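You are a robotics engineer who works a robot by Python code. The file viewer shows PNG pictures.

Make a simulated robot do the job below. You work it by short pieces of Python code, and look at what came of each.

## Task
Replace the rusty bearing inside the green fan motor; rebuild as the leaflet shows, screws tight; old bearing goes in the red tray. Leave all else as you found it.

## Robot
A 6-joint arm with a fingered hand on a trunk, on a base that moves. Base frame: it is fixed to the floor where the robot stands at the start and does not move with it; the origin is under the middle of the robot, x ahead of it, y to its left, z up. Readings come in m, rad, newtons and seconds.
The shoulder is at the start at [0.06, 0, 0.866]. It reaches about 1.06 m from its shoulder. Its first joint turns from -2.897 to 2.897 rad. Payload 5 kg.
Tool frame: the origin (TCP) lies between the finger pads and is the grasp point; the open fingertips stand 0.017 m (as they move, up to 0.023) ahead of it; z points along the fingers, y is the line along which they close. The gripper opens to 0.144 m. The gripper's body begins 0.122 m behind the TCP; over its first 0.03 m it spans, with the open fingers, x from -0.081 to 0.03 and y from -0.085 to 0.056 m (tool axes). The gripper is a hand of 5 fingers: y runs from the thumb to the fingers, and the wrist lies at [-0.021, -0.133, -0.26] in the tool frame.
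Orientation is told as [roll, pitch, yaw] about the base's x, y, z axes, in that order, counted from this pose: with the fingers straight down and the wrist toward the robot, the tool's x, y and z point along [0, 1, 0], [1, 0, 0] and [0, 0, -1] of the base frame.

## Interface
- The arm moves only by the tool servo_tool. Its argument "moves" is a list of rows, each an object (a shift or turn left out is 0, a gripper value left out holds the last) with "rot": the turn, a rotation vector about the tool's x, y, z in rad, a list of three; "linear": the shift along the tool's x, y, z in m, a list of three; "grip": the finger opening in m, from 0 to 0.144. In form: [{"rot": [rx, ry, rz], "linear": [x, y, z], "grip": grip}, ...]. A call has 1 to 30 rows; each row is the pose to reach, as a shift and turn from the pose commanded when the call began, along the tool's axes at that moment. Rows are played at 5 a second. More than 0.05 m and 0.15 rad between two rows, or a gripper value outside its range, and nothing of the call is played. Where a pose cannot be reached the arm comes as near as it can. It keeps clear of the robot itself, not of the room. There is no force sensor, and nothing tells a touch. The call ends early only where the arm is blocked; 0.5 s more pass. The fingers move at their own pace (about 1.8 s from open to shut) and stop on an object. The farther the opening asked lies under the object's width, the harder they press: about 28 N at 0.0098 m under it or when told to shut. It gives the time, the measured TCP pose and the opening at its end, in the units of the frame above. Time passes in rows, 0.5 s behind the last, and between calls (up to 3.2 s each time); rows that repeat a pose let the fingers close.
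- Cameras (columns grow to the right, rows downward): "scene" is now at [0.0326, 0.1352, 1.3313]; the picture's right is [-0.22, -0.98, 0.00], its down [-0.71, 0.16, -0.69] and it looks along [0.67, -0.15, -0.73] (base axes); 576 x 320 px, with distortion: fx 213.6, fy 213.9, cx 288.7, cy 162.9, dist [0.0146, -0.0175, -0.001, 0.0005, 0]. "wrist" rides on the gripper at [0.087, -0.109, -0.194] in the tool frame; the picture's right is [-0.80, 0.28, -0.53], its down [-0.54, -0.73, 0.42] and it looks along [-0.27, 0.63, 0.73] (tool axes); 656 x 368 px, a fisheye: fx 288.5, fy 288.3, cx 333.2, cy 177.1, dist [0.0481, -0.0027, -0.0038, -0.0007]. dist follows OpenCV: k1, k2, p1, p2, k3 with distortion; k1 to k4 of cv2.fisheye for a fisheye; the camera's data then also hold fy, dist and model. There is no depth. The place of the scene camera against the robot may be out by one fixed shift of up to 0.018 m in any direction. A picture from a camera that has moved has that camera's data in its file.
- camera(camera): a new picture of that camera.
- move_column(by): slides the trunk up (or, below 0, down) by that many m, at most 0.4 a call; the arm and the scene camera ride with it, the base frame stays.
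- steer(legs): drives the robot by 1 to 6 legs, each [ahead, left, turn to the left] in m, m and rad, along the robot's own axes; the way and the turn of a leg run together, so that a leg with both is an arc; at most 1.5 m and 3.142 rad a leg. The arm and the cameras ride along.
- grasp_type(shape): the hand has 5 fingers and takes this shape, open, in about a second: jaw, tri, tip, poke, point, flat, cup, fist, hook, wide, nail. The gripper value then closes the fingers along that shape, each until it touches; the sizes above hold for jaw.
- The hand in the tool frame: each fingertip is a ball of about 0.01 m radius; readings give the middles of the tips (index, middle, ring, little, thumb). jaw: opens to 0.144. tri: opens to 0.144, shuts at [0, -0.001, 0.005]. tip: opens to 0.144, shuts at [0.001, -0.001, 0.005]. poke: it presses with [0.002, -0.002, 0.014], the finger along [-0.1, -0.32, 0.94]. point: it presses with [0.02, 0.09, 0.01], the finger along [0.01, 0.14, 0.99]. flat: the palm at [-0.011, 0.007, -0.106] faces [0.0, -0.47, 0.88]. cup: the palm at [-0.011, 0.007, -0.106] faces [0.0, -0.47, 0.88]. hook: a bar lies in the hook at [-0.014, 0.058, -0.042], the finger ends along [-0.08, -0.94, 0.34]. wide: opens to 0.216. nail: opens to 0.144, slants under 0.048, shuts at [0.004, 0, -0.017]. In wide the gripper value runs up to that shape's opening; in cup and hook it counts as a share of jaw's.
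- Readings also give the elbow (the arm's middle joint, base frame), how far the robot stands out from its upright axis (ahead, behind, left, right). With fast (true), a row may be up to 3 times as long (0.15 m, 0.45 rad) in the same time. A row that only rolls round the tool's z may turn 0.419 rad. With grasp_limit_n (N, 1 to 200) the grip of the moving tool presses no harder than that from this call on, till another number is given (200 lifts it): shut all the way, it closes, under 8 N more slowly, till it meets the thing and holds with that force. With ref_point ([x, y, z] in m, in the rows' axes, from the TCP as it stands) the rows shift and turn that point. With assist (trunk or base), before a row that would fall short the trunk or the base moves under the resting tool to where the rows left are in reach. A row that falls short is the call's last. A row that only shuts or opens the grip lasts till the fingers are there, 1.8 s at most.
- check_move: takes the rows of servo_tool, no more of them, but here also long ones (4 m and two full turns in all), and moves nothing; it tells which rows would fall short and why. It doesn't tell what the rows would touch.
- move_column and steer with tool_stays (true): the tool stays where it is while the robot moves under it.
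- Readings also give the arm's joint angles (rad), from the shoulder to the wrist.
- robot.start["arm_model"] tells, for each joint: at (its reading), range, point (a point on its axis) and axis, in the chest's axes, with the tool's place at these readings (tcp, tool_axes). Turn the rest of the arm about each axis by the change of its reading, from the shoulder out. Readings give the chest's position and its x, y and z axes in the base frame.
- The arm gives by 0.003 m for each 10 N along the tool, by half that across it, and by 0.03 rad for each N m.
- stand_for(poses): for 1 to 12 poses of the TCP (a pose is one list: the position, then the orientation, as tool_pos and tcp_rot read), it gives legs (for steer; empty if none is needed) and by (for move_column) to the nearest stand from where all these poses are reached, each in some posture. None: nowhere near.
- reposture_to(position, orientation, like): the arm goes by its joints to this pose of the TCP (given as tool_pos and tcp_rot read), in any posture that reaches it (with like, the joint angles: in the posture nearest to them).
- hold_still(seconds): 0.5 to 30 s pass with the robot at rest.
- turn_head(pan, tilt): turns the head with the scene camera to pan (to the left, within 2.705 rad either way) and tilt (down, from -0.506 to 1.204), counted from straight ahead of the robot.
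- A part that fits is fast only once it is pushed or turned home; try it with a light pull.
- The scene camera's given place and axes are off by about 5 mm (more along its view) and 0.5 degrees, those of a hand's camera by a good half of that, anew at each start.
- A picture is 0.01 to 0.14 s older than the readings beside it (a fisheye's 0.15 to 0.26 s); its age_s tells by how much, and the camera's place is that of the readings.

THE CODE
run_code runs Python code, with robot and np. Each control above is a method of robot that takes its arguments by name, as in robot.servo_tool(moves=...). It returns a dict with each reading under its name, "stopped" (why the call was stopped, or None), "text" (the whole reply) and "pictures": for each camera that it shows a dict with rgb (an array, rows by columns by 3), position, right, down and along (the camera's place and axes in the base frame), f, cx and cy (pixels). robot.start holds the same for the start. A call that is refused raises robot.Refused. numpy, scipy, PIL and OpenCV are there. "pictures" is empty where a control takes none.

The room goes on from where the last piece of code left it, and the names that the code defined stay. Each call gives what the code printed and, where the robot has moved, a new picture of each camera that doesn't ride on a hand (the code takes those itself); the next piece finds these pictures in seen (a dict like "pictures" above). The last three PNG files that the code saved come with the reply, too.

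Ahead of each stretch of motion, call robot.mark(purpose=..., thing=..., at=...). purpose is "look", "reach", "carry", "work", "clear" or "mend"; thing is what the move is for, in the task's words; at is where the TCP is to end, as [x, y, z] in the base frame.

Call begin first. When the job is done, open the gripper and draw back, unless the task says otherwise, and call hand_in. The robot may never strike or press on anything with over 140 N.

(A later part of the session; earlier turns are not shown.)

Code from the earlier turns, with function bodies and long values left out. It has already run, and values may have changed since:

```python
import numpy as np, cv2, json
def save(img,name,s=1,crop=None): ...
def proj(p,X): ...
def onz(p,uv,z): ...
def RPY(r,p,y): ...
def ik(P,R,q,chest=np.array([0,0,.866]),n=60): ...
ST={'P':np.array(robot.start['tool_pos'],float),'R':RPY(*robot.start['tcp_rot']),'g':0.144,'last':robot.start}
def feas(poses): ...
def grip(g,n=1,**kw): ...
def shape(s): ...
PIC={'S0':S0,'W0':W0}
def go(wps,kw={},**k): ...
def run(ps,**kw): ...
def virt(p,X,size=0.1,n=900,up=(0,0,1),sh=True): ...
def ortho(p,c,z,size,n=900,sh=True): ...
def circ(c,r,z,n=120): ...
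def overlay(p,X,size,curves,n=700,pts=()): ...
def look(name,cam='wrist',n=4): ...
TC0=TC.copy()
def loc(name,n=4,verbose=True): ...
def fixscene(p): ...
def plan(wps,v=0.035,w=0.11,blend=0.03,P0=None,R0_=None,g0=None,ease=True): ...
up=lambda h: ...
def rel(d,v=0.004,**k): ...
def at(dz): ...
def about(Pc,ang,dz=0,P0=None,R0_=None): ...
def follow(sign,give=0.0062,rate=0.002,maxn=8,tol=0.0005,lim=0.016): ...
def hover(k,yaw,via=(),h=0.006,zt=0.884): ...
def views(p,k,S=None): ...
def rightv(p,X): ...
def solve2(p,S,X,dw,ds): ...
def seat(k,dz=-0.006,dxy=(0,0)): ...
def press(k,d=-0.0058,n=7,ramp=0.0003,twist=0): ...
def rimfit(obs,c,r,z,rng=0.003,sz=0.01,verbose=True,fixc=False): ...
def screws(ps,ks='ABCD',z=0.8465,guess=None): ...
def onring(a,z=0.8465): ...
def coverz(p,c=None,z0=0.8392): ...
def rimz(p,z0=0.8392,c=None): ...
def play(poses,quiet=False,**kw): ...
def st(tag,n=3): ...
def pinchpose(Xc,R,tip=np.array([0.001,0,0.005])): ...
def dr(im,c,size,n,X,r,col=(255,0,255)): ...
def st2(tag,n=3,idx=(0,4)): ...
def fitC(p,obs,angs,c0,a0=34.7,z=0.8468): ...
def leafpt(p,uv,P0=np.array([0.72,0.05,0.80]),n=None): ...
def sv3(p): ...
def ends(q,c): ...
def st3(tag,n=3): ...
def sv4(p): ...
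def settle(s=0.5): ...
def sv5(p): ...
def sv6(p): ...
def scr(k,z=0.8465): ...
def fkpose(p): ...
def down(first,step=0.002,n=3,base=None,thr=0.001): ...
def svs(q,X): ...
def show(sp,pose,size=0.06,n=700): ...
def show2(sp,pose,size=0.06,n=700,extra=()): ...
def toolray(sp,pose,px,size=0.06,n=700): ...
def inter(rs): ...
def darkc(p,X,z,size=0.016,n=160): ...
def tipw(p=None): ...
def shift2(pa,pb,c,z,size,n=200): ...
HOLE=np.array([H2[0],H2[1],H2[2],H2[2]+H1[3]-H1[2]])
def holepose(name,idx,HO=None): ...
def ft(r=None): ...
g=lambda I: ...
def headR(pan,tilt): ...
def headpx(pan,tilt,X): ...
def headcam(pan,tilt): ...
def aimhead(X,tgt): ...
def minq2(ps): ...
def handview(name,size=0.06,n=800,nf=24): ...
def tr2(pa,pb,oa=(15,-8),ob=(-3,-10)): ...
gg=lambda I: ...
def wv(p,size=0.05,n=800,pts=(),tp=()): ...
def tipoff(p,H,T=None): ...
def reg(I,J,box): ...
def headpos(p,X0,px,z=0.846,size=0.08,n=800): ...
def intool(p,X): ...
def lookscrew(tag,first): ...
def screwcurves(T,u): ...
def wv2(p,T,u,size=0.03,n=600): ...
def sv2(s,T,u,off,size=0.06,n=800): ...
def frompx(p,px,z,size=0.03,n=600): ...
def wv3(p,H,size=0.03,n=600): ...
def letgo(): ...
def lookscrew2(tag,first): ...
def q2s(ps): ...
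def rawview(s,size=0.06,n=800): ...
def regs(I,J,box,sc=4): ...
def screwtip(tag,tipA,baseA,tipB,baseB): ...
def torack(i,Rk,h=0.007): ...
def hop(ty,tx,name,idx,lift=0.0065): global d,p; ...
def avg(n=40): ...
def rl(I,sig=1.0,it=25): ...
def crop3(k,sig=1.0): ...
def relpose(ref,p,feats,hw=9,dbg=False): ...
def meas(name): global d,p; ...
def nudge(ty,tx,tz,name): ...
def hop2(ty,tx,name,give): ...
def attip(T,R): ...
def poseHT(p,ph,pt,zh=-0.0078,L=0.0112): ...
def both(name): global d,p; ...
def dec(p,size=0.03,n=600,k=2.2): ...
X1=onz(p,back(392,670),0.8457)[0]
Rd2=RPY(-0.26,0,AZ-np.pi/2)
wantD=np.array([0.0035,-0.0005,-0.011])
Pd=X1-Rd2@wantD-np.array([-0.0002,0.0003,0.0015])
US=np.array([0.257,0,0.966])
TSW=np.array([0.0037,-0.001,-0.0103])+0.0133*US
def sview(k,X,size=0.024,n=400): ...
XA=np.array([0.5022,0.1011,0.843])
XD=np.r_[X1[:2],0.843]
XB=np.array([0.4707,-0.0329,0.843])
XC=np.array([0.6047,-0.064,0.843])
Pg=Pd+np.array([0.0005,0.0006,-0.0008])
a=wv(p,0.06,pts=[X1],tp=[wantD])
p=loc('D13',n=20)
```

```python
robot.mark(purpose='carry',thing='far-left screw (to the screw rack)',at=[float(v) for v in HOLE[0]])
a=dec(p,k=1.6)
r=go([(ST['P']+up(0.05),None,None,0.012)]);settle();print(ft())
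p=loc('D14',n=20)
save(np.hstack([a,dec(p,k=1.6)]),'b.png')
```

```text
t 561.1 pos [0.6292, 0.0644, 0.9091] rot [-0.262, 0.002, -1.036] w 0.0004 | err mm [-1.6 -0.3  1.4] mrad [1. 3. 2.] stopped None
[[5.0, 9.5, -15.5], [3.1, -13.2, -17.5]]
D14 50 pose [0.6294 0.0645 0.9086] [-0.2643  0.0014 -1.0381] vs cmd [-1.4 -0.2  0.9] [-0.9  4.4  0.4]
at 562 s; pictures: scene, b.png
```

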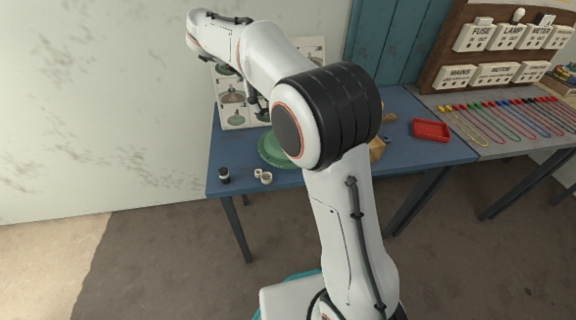

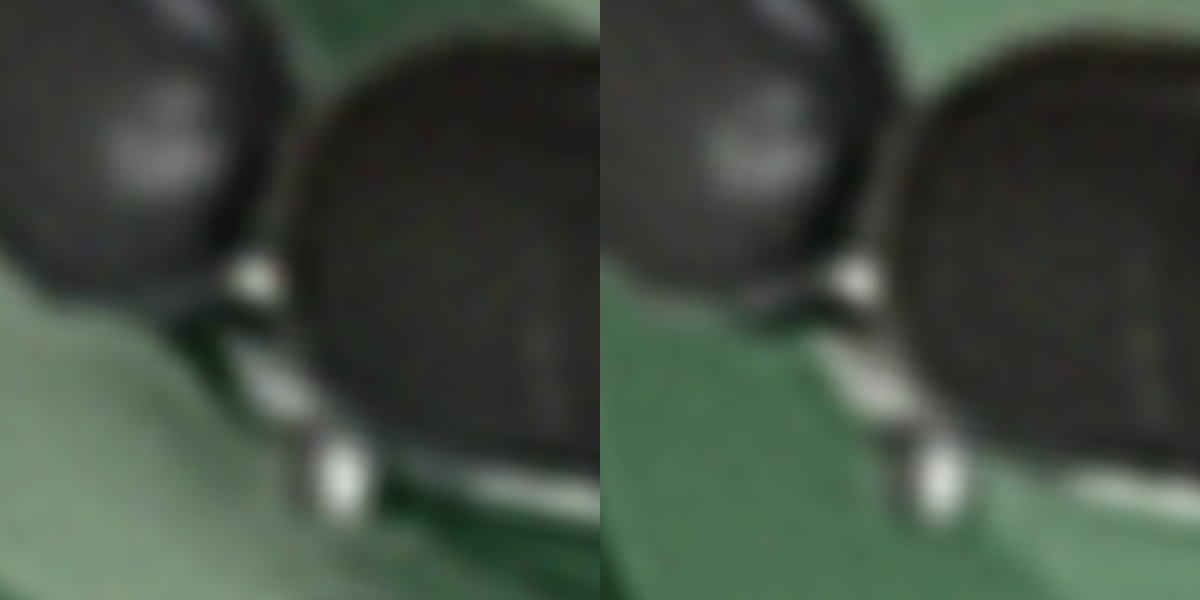

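```python
TSW,US,Hd=poseHT(p,(306,345),(333,495),zh=-0.0068,L=0.0118);print(TSW*1000,US,Hd*1000)
Rk=RPY(-0.24,-0.08,0.8);print(Rk@US)
Ht=HOLE[0].copy();ey=np.r_[Rk[:2,1],0];ey/=np.linalg.norm(ey);ex=np.array([-ey[1],ey[0],0])
Pk=Ht+up(0.012)-Rk@TSW-np.array([-0.0002,-0.0008,0.0012])
wps=[((0.625,0.055,1.03),RPY(-0.24,-0.05,-0.75)),((0.60,-0.15,1.09),RPY(-0.24,-0.12,0.15)),((0.61,-0.335,1.07),RPY(-0.24,-0.15,0.7)),((0.65,-0.345,0.96),Rk),(Pk+up(0.03),Rk,None,0.03),(Pk,Rk,None,0.012)]
ps=plan(wps,v=0.04,w=0.12,blend=0.05);print(len(ps),feas(ps),minq2(ps))
cam=np.array([P+R@TC0 for P,R,_ in ps]);print(np.round(np.c_[[p_[0] for p_ in ps],cam],3))
```

```text
[ 8.9633 -1.8223  4.8834] [ 0.1282 -0.0421  0.9901] [ 7.4506 -1.3259 -6.8   ]
[ 0.1055 -0.0504 -0.9924]
26 (np.float64(7.82192336586793e-06), np.float64(0.0724779999336493), np.float64(0.3056674271559192), array([ 0.7348,  0.5439,  0.    ,  1.2712,  0.391 ,  1.3933, -2.2624])) -0.1331817868534432
[[ 0.63   0.063  0.931  0.679  0.229  1.096]
 [ 0.628  0.06   0.97   0.659  0.231  1.134]
 [ 0.626  0.054  1.003  0.639  0.229  1.165]
 [ 0.624  0.04   1.026  0.616  0.216  1.187]
 [ 0.62   0.016  1.041  0.591  0.19   1.202]
 [ 0.617 -0.012  1.05   0.566  0.158  1.21 ]
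 [ 0.614 -0.038  1.057  0.541  0.124  1.217]
 [ 0.61  -0.065  1.065  0.518  0.088  1.223]
 [ 0.607 -0.092  1.073  0.496  0.05   1.23 ]
 [ 0.604 -0.122  1.081  0.475  0.006  1.236]
 [ 0.602 -0.154  1.085  0.458 -0.041  1.239]
 [ 0.602 -0.186  1.086  0.445 -0.091  1.239]
 [ 0.604 -0.222  1.082  0.436 -0.147  1.234]
 [ 0.606 -0.261  1.078  0.43  -0.206  1.229]
 [ 0.608 -0.299  1.073  0.426 -0.266  1.223]
 [ 0.615 -0.326  1.057  0.429 -0.312  1.207]
 [ 0.625 -0.339  1.029  0.442 -0.328  1.182]
 [ 0.638 -0.342  0.993  0.457 -0.335  1.149]
 [ 0.647 -0.343  0.961  0.468 -0.34   1.12 ]
 [ 0.653 -0.342  0.928  0.475 -0.338  1.087]
 [ 0.657 -0.339  0.898  0.478 -0.336  1.056]
 [ 0.659 -0.337  0.876  0.481 -0.334  1.034]
 [ 0.66  -0.337  0.859  0.481 -0.333  1.017]
 [ 0.66  -0.337  0.846  0.481 -0.333  1.005]
 [ 0.66  -0.337  0.841  0.481 -0.333  1.   ]
 [ 0.66  -0.337  0.841  0.481 -0.333  0.999]]
at 562 s; pictures: none, as the robot has not moved
```

```python
Rk=RPY(-0.2,-0.06,0.8);Pk=Ht+up(0.011)-Rk@TSW-np.array([-0.0002,-0.0008,0.0012])
wps=[((0.625,0.055,1.03),RPY(-0.24,-0.05,-0.75)),((0.60,-0.15,1.09),RPY(-0.24,-0.12,0.15)),((0.61,-0.335,1.07),RPY(-0.22,-0.15,0.7)),((0.65,-0.345,0.96),Rk),(Pk+up(0.03),Rk,None,0.03),(Pk,Rk,None,0.012)]
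r=go(wps,v=0.04,w=0.12,blend=0.05);settle();print(ft())
def both2(name,H,zH,k=2.0,size=0.04):
    global p
    p=fkpose(look(name,n=24));P,Rt=p['pose'];X=P+Rt@np.array([0.006,0.0,-0.008]);im,back,fwd=virt(p,X,size,800);b=wv2(p,TSW,US,size,800)
    for q_ in fwd(circ(H,0.00265,zH,40)): cv2.circle(b,(int(q_[0]),int(q_[1])),1,(0,255,0),-1)
    save(np.hstack([dec(p,size,800,k),b]),'b.png');print('tip',P+Rt@TSW,'give',round((P[2]-ST['P'][2])*1000,1));return back
back=both2('R40',Ht,Ht[2])
```

```text
t 568.0 pos [0.6614, -0.3384, 0.8406] rot [-0.197, -0.063, 0.798] w 0.0001 | err mm [ 1.  -1.5  1.3] mrad [ 4.  0. -2.] stopped None
[[6.9, 3.2, -19.8], [3.0, -15.6, -15.6]]
tip [ 0.6548 -0.3341  0.8345] give 1.9
at 569 s; pictures: scene, b.png
```

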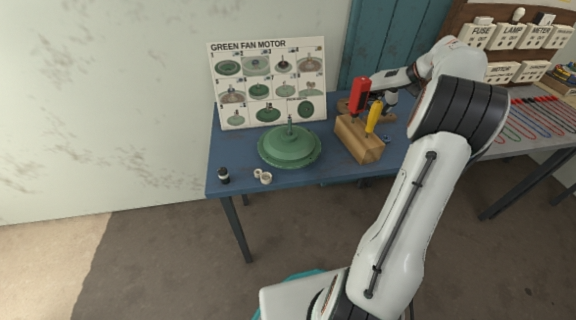

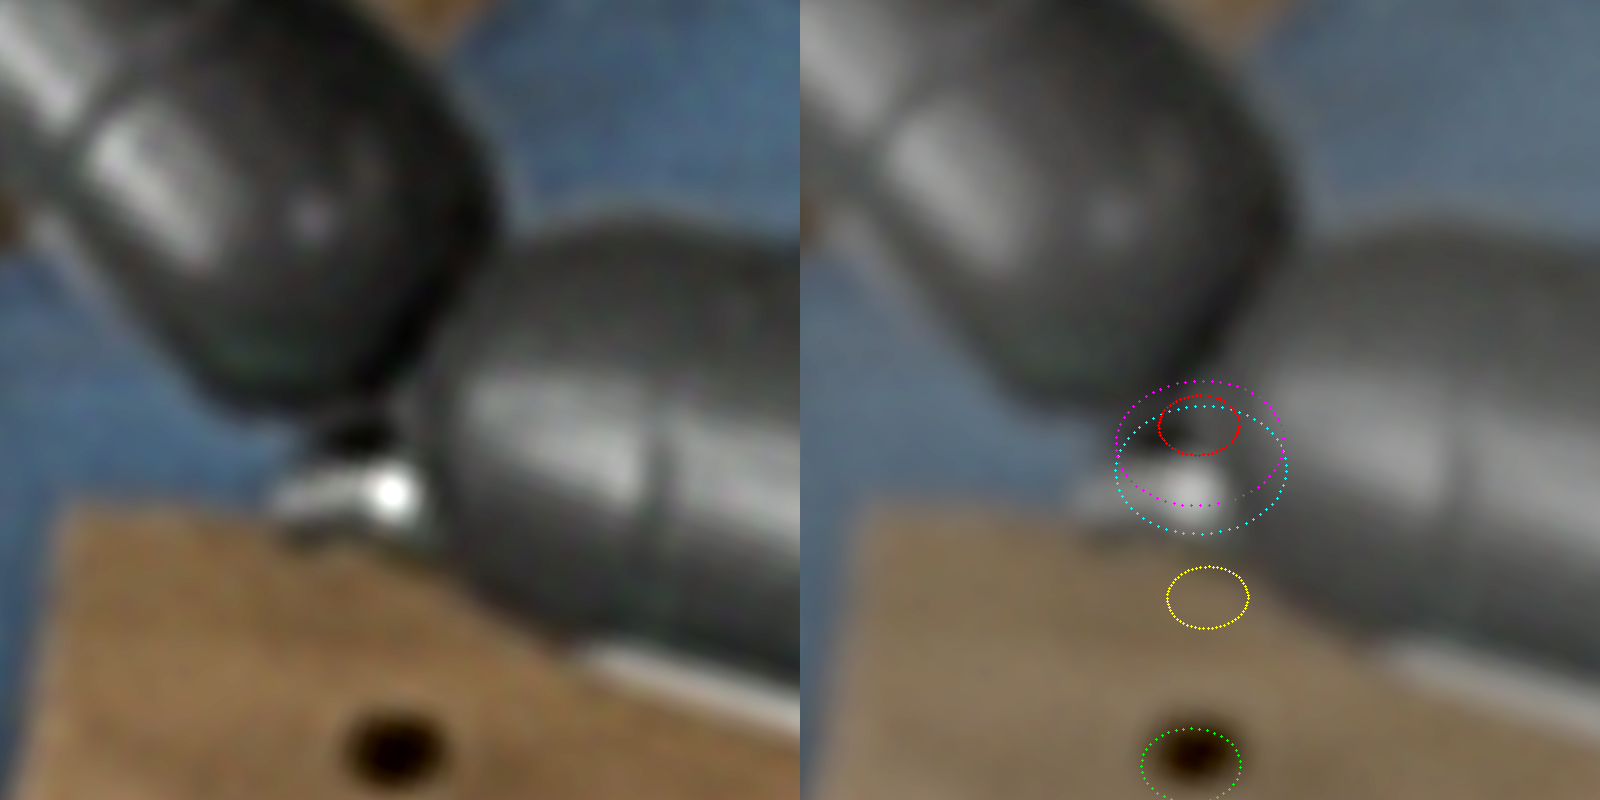

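```python
p['rgb']=np.clip(avg(50),0,255).astype(np.uint8)
hyp=[(np.array([0.0075,-0.0054,-0.0087]),np.array([0,0.77,0.64])),(np.array([0.0075,-0.003,-0.0087]),np.array([-0.05,0.72,0.69]))]
ims=[dec(p,0.03,600,2.2)]
for Hd,u in hyp: u=u/np.linalg.norm(u);ims.append(wv2(p,Hd+0.0118*u,u))
save(np.hstack(ims),'b.png')
s=fixscene(look('sR40','scene',40));r=ST['last'];s['hp']=(np.array(r['tool_pos']),RPY(*r['tcp_rot']),np.array(r['fingertips']));save(g(show2(s,s['hp'],0.15,700)[0]),'a.png')
```

```text
at 569 s; pictures: b.png, a.png
```

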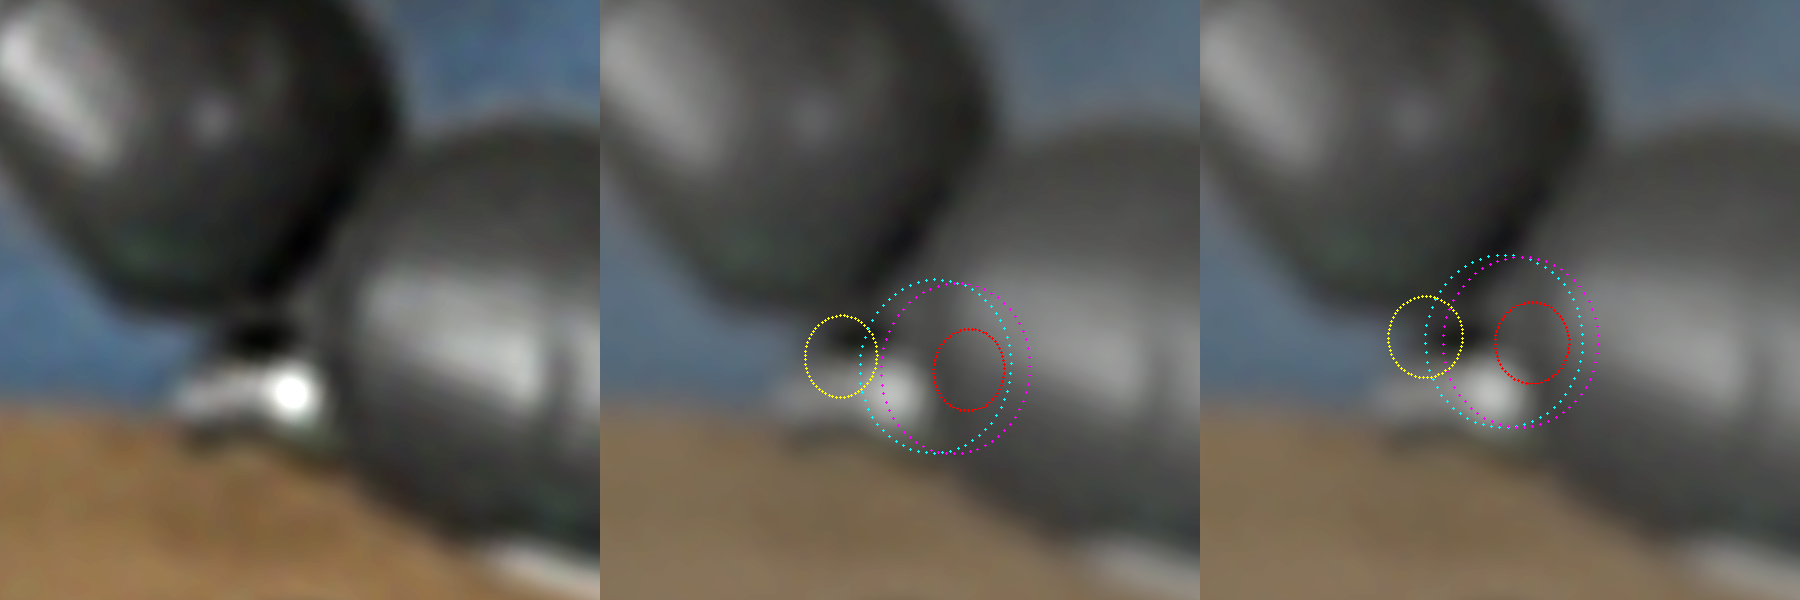

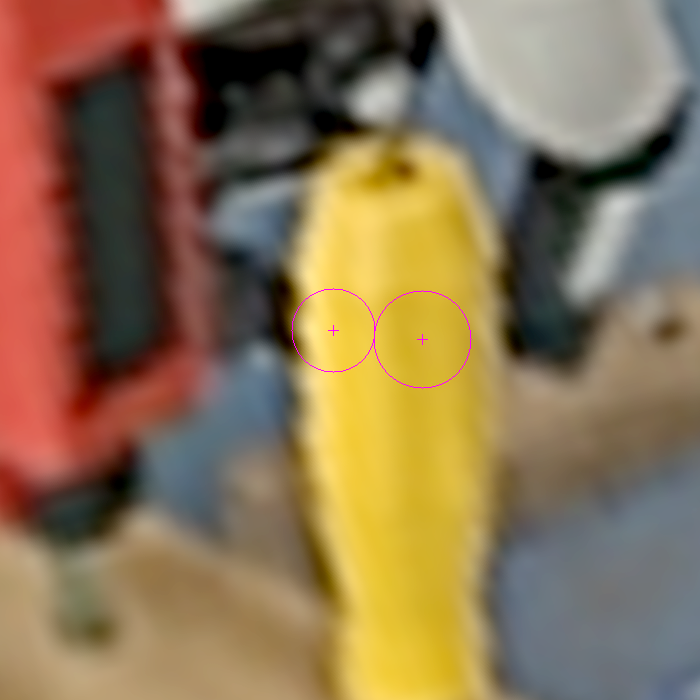

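```python
TSW,US,Hd=poseHT(p,(335,380),(205,408),zh=-0.008,L=0.0118);print(TSW*1000,US,Hd*1000)
save(np.hstack([dec(p,0.03,600,2.2),wv2(p,TSW,US)]),'b.png')
for rpy in [(-0.1,0.45,1.3),(-0.1,0.55,1.3),(-0.1,0.6,1.5),(-0.1,0.6,1.6),(-0.15,0.7,1.6)]:
    R=RPY(*rpy);P=Ht+up(0.002)-R@TSW;q,e,sv=ik(P,R,ST['last']['joint angles'])
    print(rpy,np.round(R@US,2),'cam',np.round(P+R@TC0,3),'wrist',np.round(P+R@[-0.021,-0.133,-0.26],3),np.round(q,2),e<1e-4,round(sv,3),'index',np.round((R@(np.array([0.0069,0.004,-0.0198])-TSW))*1000,1))
print(R32cam:=PIC['R32']['position'])
```

```text
[10.4744  3.5266  0.1106] [0.1832 0.7039 0.6873] [ 8.3122 -4.7797 -8.    ]
(-0.1, 0.45, 1.3) [-0.02  0.35 -0.94] cam [ 0.556 -0.328  1.041] wrist [ 0.656 -0.343  1.12 ] [ 0.52  0.78  0.    0.81 -0.37  1.85 -2.47] True 0.054 index [ 4.   8.4 18. ]
(-0.1, 0.55, 1.3) [-0.05  0.26 -0.97] cam [ 0.562 -0.307  1.042] wrist [ 0.664 -0.315  1.119] [ 0.48  0.75  0.    0.86 -0.44  1.77 -2.39] True 0.059 index [ 4.4 10.1 16.9]
(-0.1, 0.6, 1.5) [-0.1   0.19 -0.98] cam [ 0.559 -0.315  1.041] wrist [ 0.661 -0.298  1.118] [ 0.46  0.71  0.    0.94 -0.46  1.73 -2.56] True 0.064 index [ 2.4 11.6 16.4]
(-0.1, 0.6, 1.6) [-0.12  0.18 -0.98] cam [ 0.558 -0.324  1.041] wrist [ 0.658 -0.298  1.118] [ 0.46  0.69  0.    0.96 -0.45  1.73 -2.66] True 0.066 index [ 1.2 11.8 16.4]
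(-0.15, 0.7, 1.6) [-0.08  0.08 -0.99] cam [ 0.548 -0.306  1.035] wrist [ 0.644 -0.269  1.113] [ 0.43  0.6   0.    1.12 -0.44  1.54 -2.58] True 0.078 index [ 0.2 13.4 15.2]
[ 0.5748 -0.3163  1.0482]
at 569 s; pictures: b.png
```

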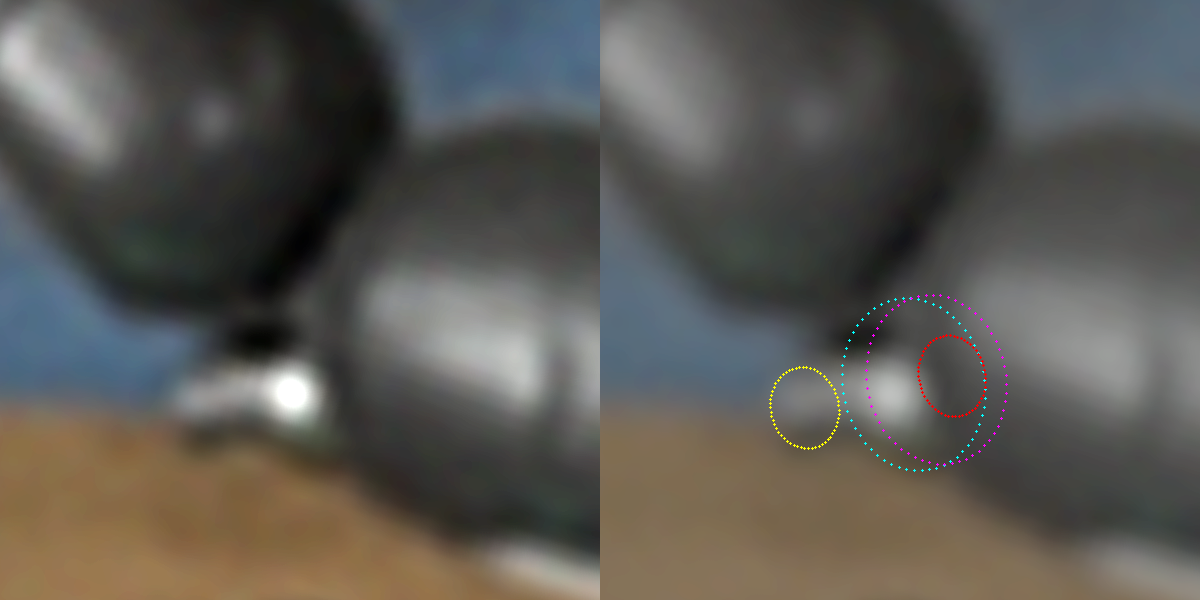

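```python
robot.mark(purpose='mend',thing='far-left screw (into the screw rack)',at=[float(v) for v in Ht])
Rk=RPY(-0.13,0.5,1.4);print(Rk@US)
tipc=ST['P']+ST['R']@TSW;T1=Ht+np.array([-0.0005,0.001,0.0075])
wps=[attip((tipc+T1)/2+up(0.006),RPY(-0.17,0.2,1.15)),attip(T1,Rk)]
r=go(wps,v=0.01,w=0.08,blend=0.005);settle();print(ft())
back=both2('R41',Ht,Ht[2]);save(p['rgb'],'w.png',2)
```

```text
[-0.0437  0.2913 -0.9564]
t 571.6 pos [0.6632, -0.337, 0.8356] rot [-0.131, 0.497, 1.401] w 0.0001 | err mm [ 0.3 -0.6  2.3] mrad [ 3. -1.  1.] stopped None
[[6.5, 3.0, -19.9], [2.9, -15.7, -13.5]]
tip [ 0.6534 -0.3339  0.8329] give 2.6
at 572 s; pictures: scene, b.png, w.png
```

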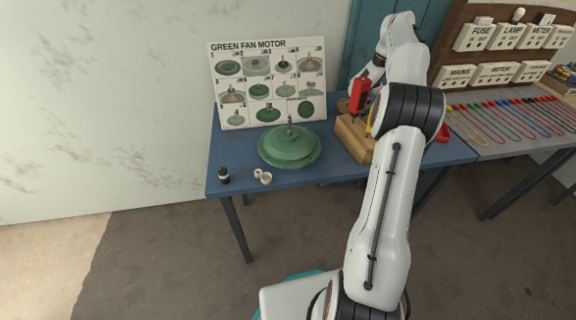

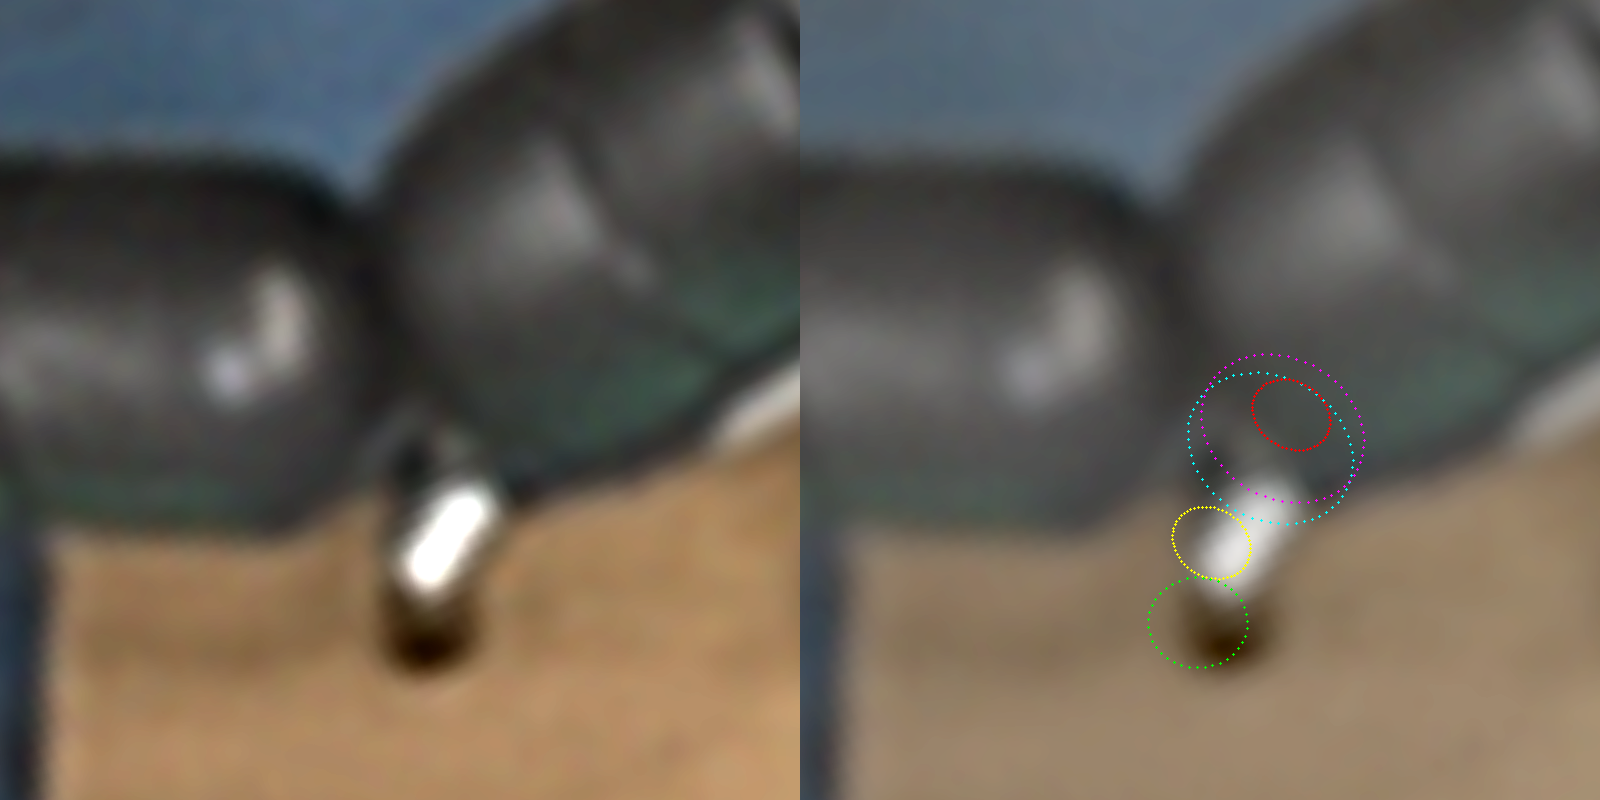

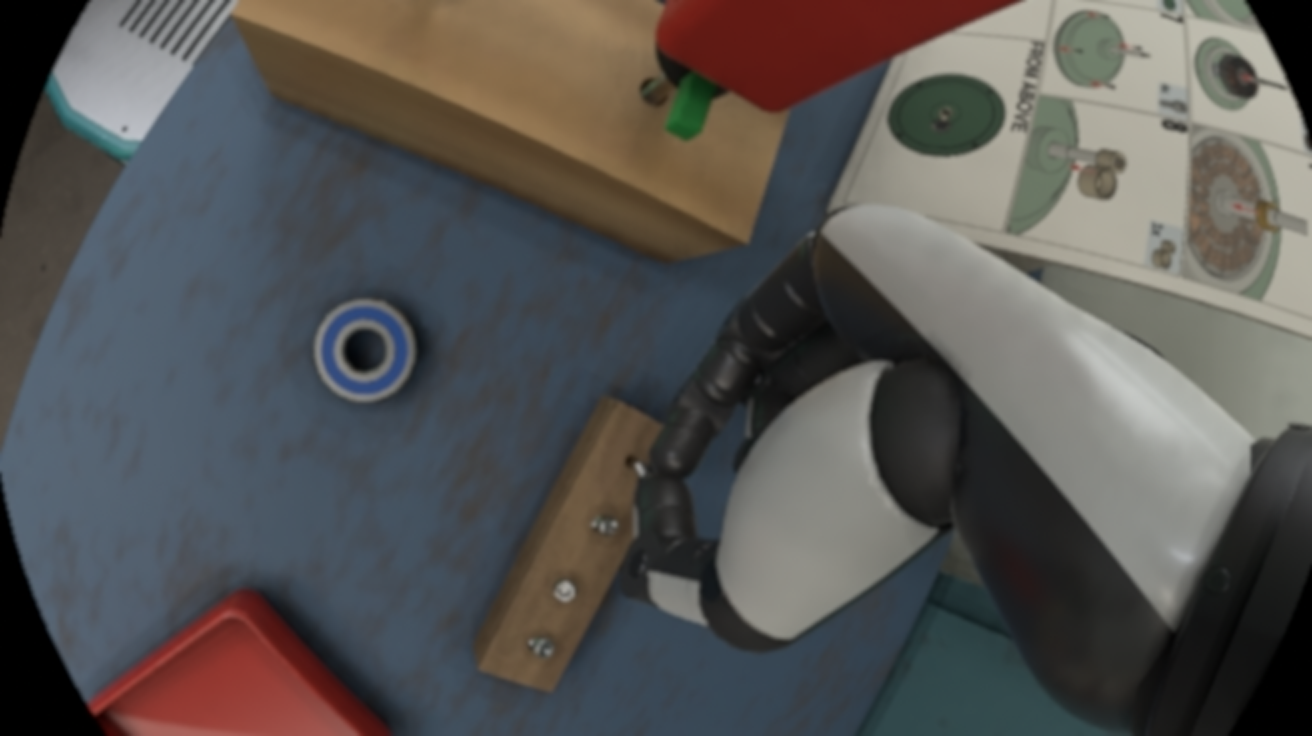

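```python
TSW,US,Hd=poseHT(p,(372,352),(318,463),zh=-0.0075,L=0.0118);print(TSW*1000,US,Hd*1000,Rk@US)
Hh=onz(p,back(427,627),0.8228)[0];t=p['pose'][0]+p['pose'][1]@TSW;print(Hh,t)
r=rel(Hh+up(0.003)-t,v=0.003);settle();print(ft());back=both2('R42',Hh,Hh[2])
```

```text
[11.1931  3.7184  1.1985] [0.1699 0.6534 0.7372] [ 9.1881 -3.9919 -7.5   ] [-0.0358  0.2217 -0.9741]
[ 0.6532 -0.3348  0.8228] [ 0.6527 -0.3342  0.8317]
t 573.1 pos [0.6636, -0.3375, 0.83] rot [-0.131, 0.495, 1.401] w 0.0001 | err mm [ 0.2 -0.6  2.7] mrad [ 5. -2.  1.] stopped None
[[6.5, 3.0, -19.9], [2.9, -15.7, -13.5]]
tip [ 0.6542 -0.3338  0.8257] give 2.5
at 574 s; pictures: scene, b.png
```

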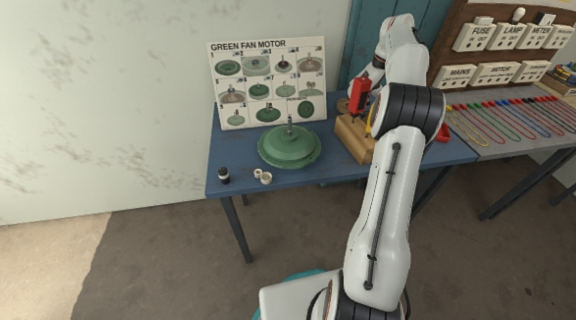

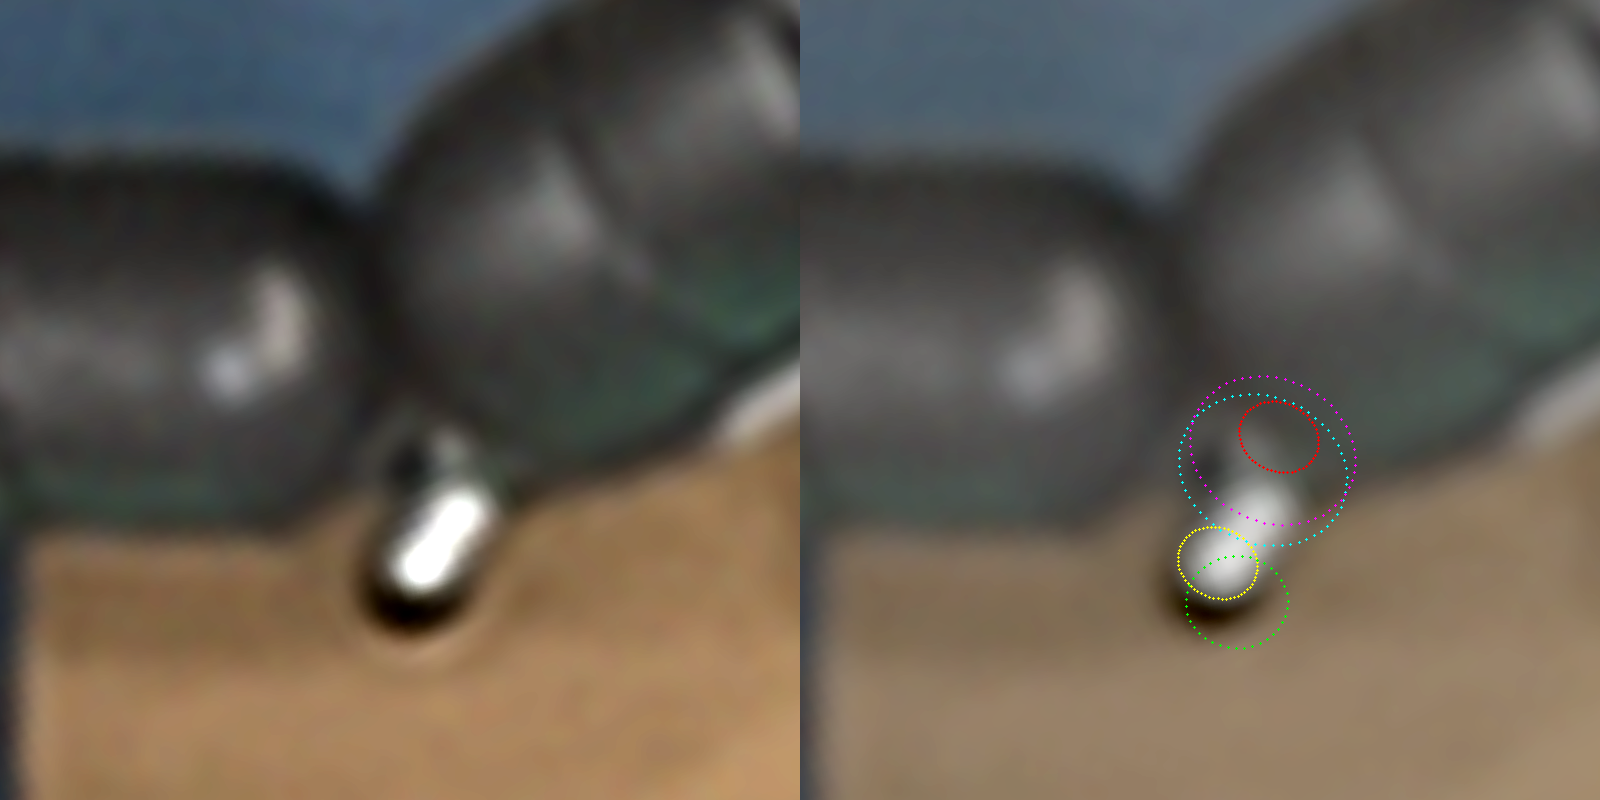

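```python
r=go([(ST['P']+np.array([0,0.0001,-0.003]),),(ST['P']+np.array([0,0.0007,-0.0065]),)],v=0.002,blend=0.0003);settle();print(ft());back=both2('R43',Hh,Hh[2])
```

```text
t 574.9 pos [0.6635, -0.3356, 0.8234] rot [-0.131, 0.497, 1.401] w 0.0001 | err mm [0.1 0.6 2.6] mrad [ 3. -1.  1.] stopped None
[[6.5, 3.0, -19.9], [2.9, -15.7, -13.5]]
tip [ 0.6541 -0.3323  0.8192] give 2.4
at 575 s; pictures: scene, b.png
```

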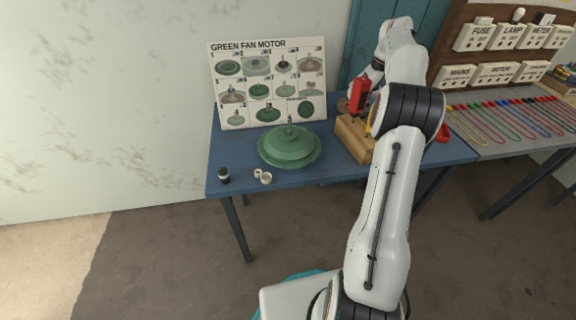

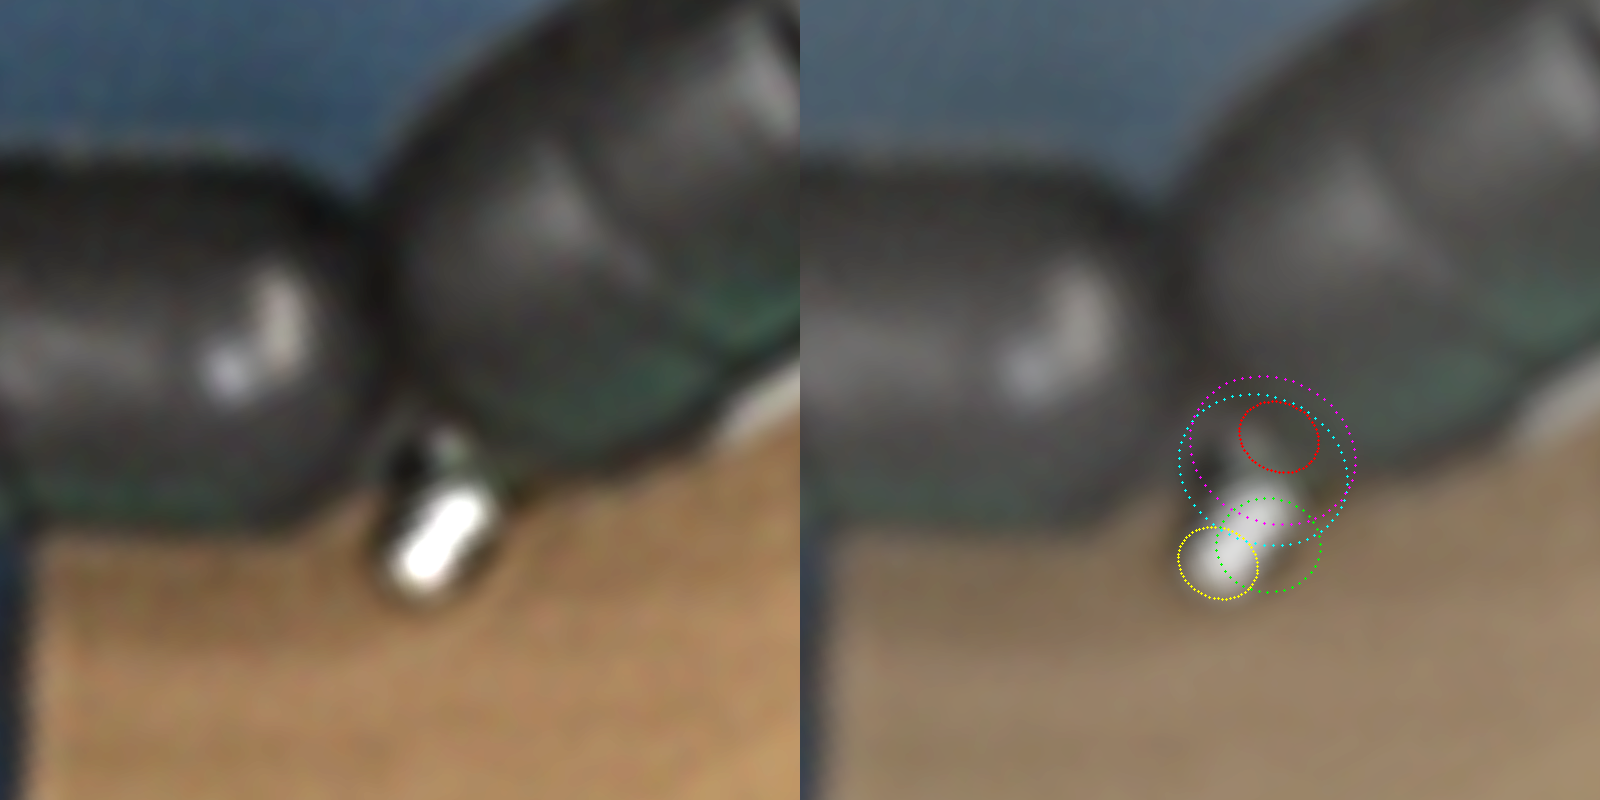

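```python
a=dec(p,0.02,500,1.2)
r=go([(ST['P']+np.array([0,0.0003,-0.002]),)],v=0.001);settle();print(ft());back=both2('R44',Hh,Hh[2])
def dec2(p,k=1.2):
    q=dict(p);q['rgb']=np.clip(rl(p['rgb'],1.0,40),0,255).astype(np.uint8);P,Rt=p['pose'];return np.clip(virt(q,P+Rt@TSW,0.018,400,sh=False)[0]*1.0*k,0,255).astype(np.uint8)
save(np.hstack([dec2(PIC[k]) for k in ['R41','R42','R43','R44']]),'a.png')
```

```text
t 576.5 pos [0.6651, -0.3345, 0.8219] rot [-0.131, 0.495, 1.401] w 0.0001 | err mm [1.7 1.4 3.1] mrad [ 5. -2.  1.] stopped None
[[6.5, 3.0, -19.9], [1.2, -15.3, -14.6]]
tip [ 0.6548 -0.3319  0.8171] give 2.4
at 577 s; pictures: scene, b.png, a.png
```

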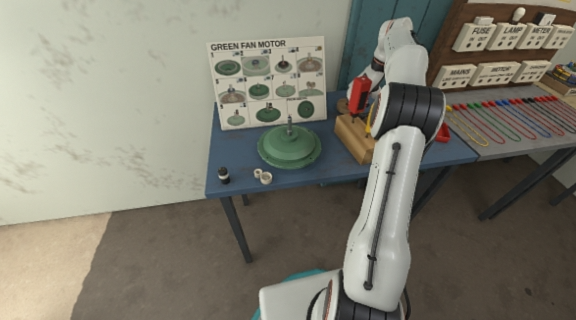

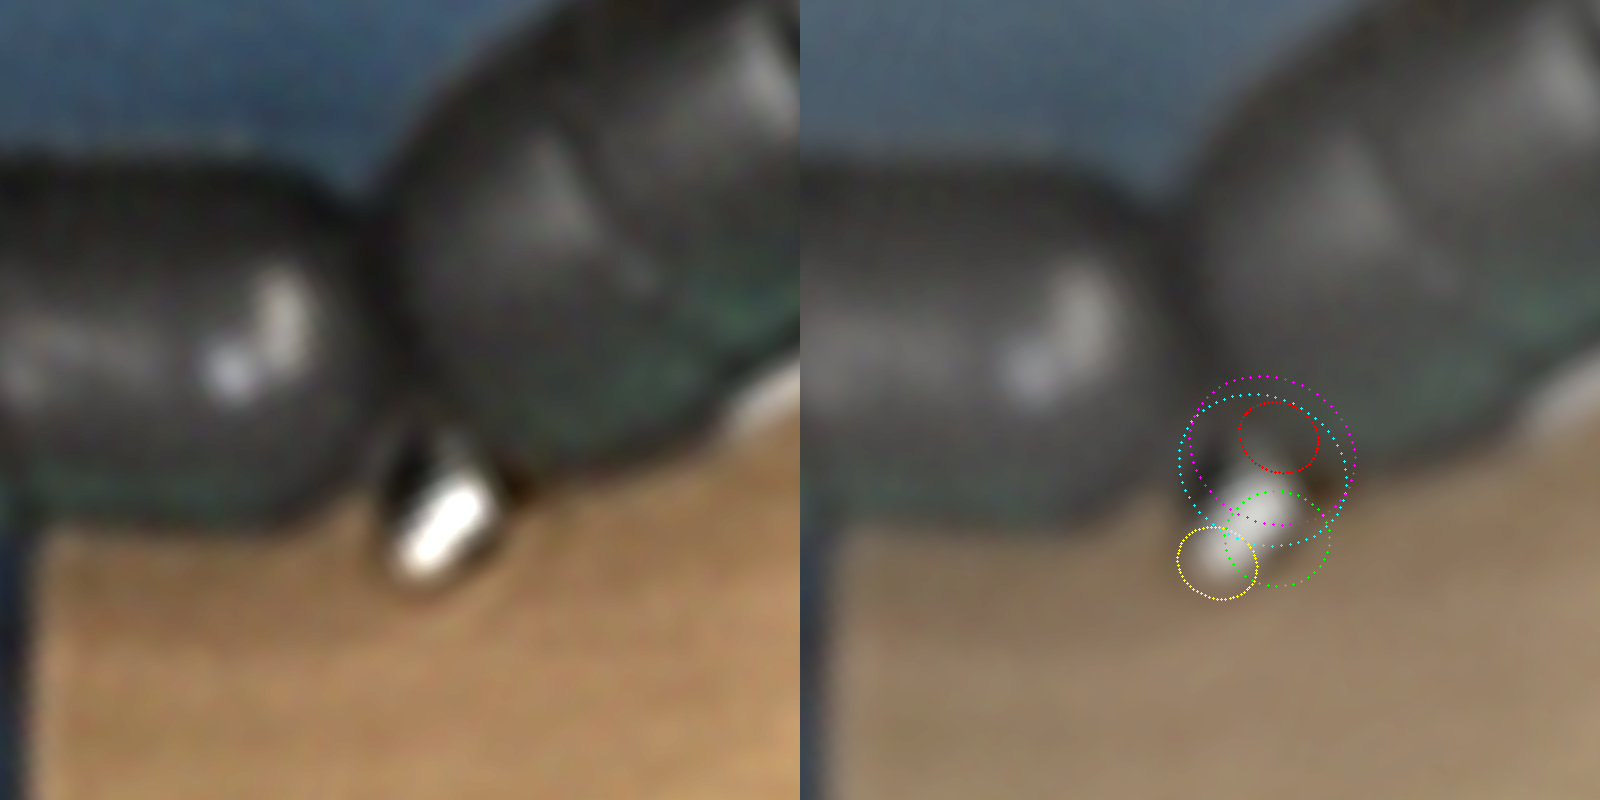

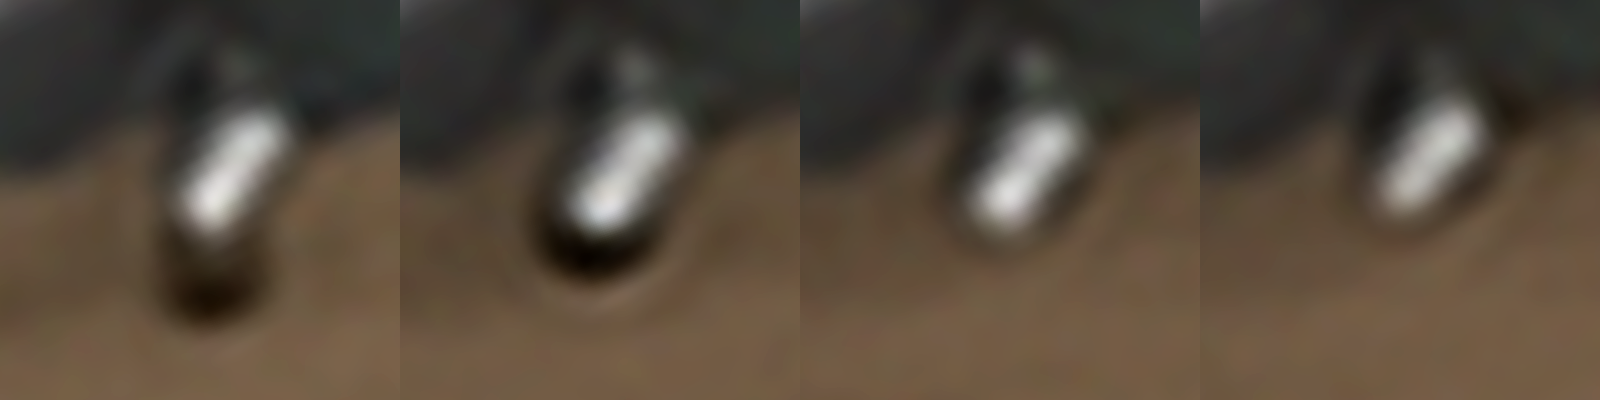

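```python
robot.mark(purpose='clear',thing='far-left screw (in the screw rack)',at=[float(v) for v in ST['P']+up(0.05)])
ST['g']=0.0
r=play([(ST['P'],ST['R'],0.004),(ST['P']+up(0.001),ST['R'],0.009),(ST['P']+up(0.003),ST['R'],0.013)],grasp_limit_n=5);print(ft())
r=go([(ST['P']+up(0.016),None,0.016,0.007),((0.65,-0.355,0.90),RPY(-0.1,0.15,1.05),0.021,0.02)],w=0.09);settle();print(ft())
p=fkpose(look('R45',n=20));save(g(overlay(p,HOLE[1:3].mean(0),0.14,[],1000,pts=HOLE)),'a.png')
```

```text
t 578.7 pos [0.6621, -0.3345, 0.8251] rot [-0.132, 0.491, 1.4] w 0.0158 | err mm [-1.3  1.4  3.3] mrad [ 9. -3.  1.] stopped None
[[4.3, 19.4, -15.6], [3.4, -17.7, -16.8]]
t 581.2 pos [0.6486, -0.3562, 0.9017] rot [-0.096, 0.153, 1.051] w 0.0204 | err mm [-1.4 -1.2  1.7] mrad [-1.  5.  0.] stopped None
[[3.2, 20.7, -16.1], [2.9, -21.7, -18.3]]
at 582 s; pictures: scene, a.png
```

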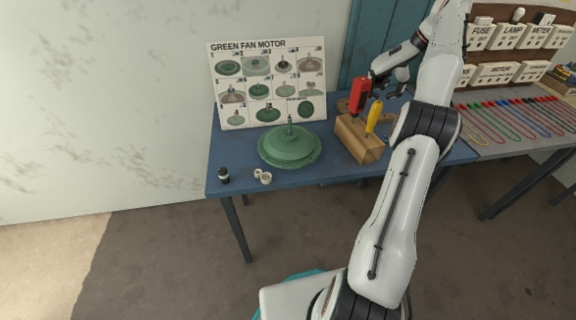

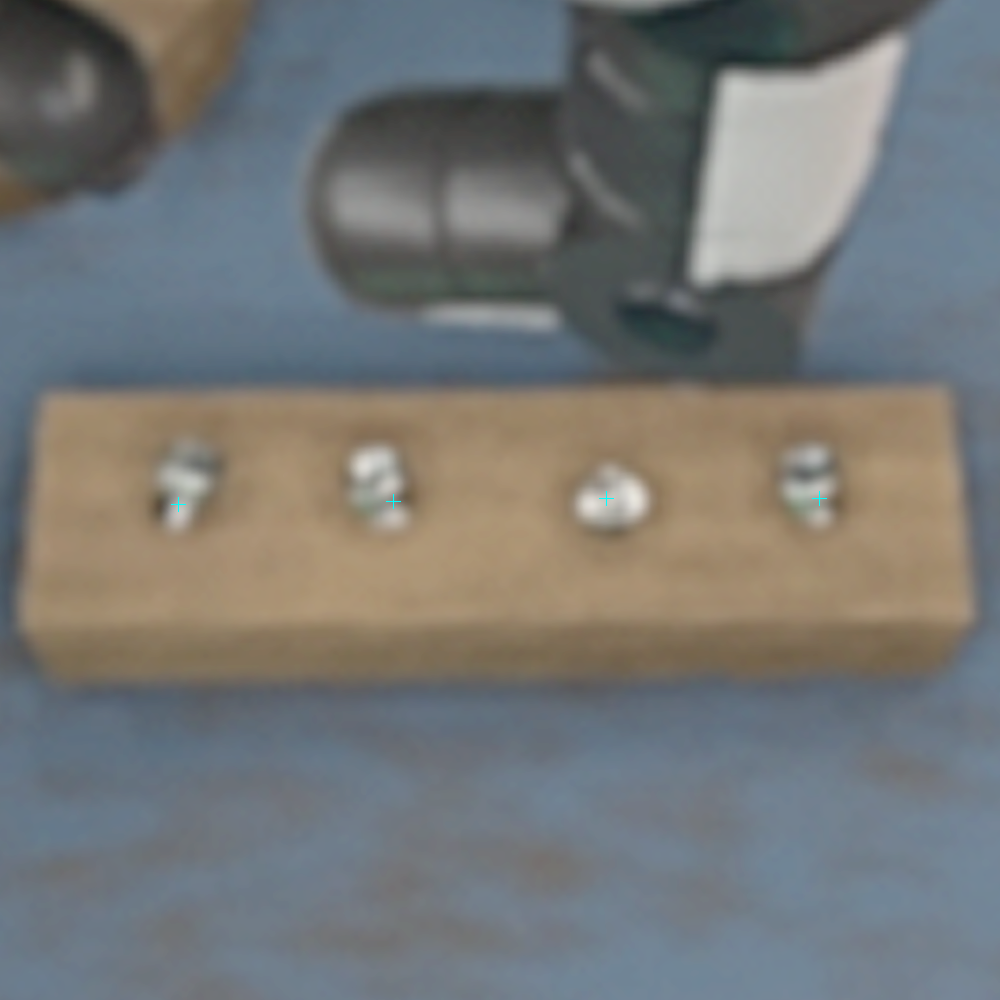

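```python
print('leaflet corner',onz(PIC['D1'],(36,236),0.8),onz(PIC['D1'],(368,132),0.8))
Rh=RPY(0,0,0.1)
wps=[((0.615,-0.35,1.05),RPY(-0.05,-0.1,0.7)),((0.58,-0.16,1.09),RPY(0,-0.08,0.4)),((0.556,0.018,1.04),Rh),((0.555,0.018,1.0),Rh,None,0.025)]
ps=plan(wps,v=0.04,w=0.12,blend=0.05);print(len(ps),feas(ps),minq2(ps));assert feas(ps)[0]<1e-3
robot.mark(purpose='reach',thing='top cover of the fan motor',at=[0.555,0.018,0.882])
r=run(ps);r=shape('tri');settle()
p=loc('H1');save(p['rgb'],'w.png',2)
im,b=ortho(p,(0.58,0.12),0.8,0.5,1000);save(g(im),'a.png')
```

```text
leaflet corner [[0.7244 0.2476 0.8   ]] [[ 0.7056 -0.1853  0.8   ]]
18 (np.float64(6.016709764441622e-06), np.float64(0.023754394630921466), np.float64(0.20882037931383157), array([ 0.043 , -0.2408,  0.    ,  1.8041, -0.1916,  1.1009, -0.4751])) -0.23793766175740422
t 586.2 pos [0.5546, 0.0177, 0.9997] rot [-0.002, -0.002, 0.103] w 0.0204 | err mm [-0.4 -0.3 -0.3] mrad [-2. -2.  3.] stopped None
t 587.1 pos [0.5546, 0.0177, 0.9998] rot [-0.002, -0.002, 0.103] w 0.1323 | err mm [-0.4 -0.3 -0.2] mrad [-2. -2.  3.] stopped None
[[0.011, 0.0801, 0.0053], [-0.013, 0.0782, 0.0051], [-0.0348, -0.0107, -0.0792], [-0.0504, -0.0116, -0.0887], [0.0003, -0.081, 0.0032]]
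H1 25 pose [0.5546 0.0177 1.0004] [-0.003  -0.0029  0.1023] vs cmd [-0.4 -0.3  0.4] [-2.7 -3.2  2.3]
at 588 s; pictures: scene, w.png, a.png
```

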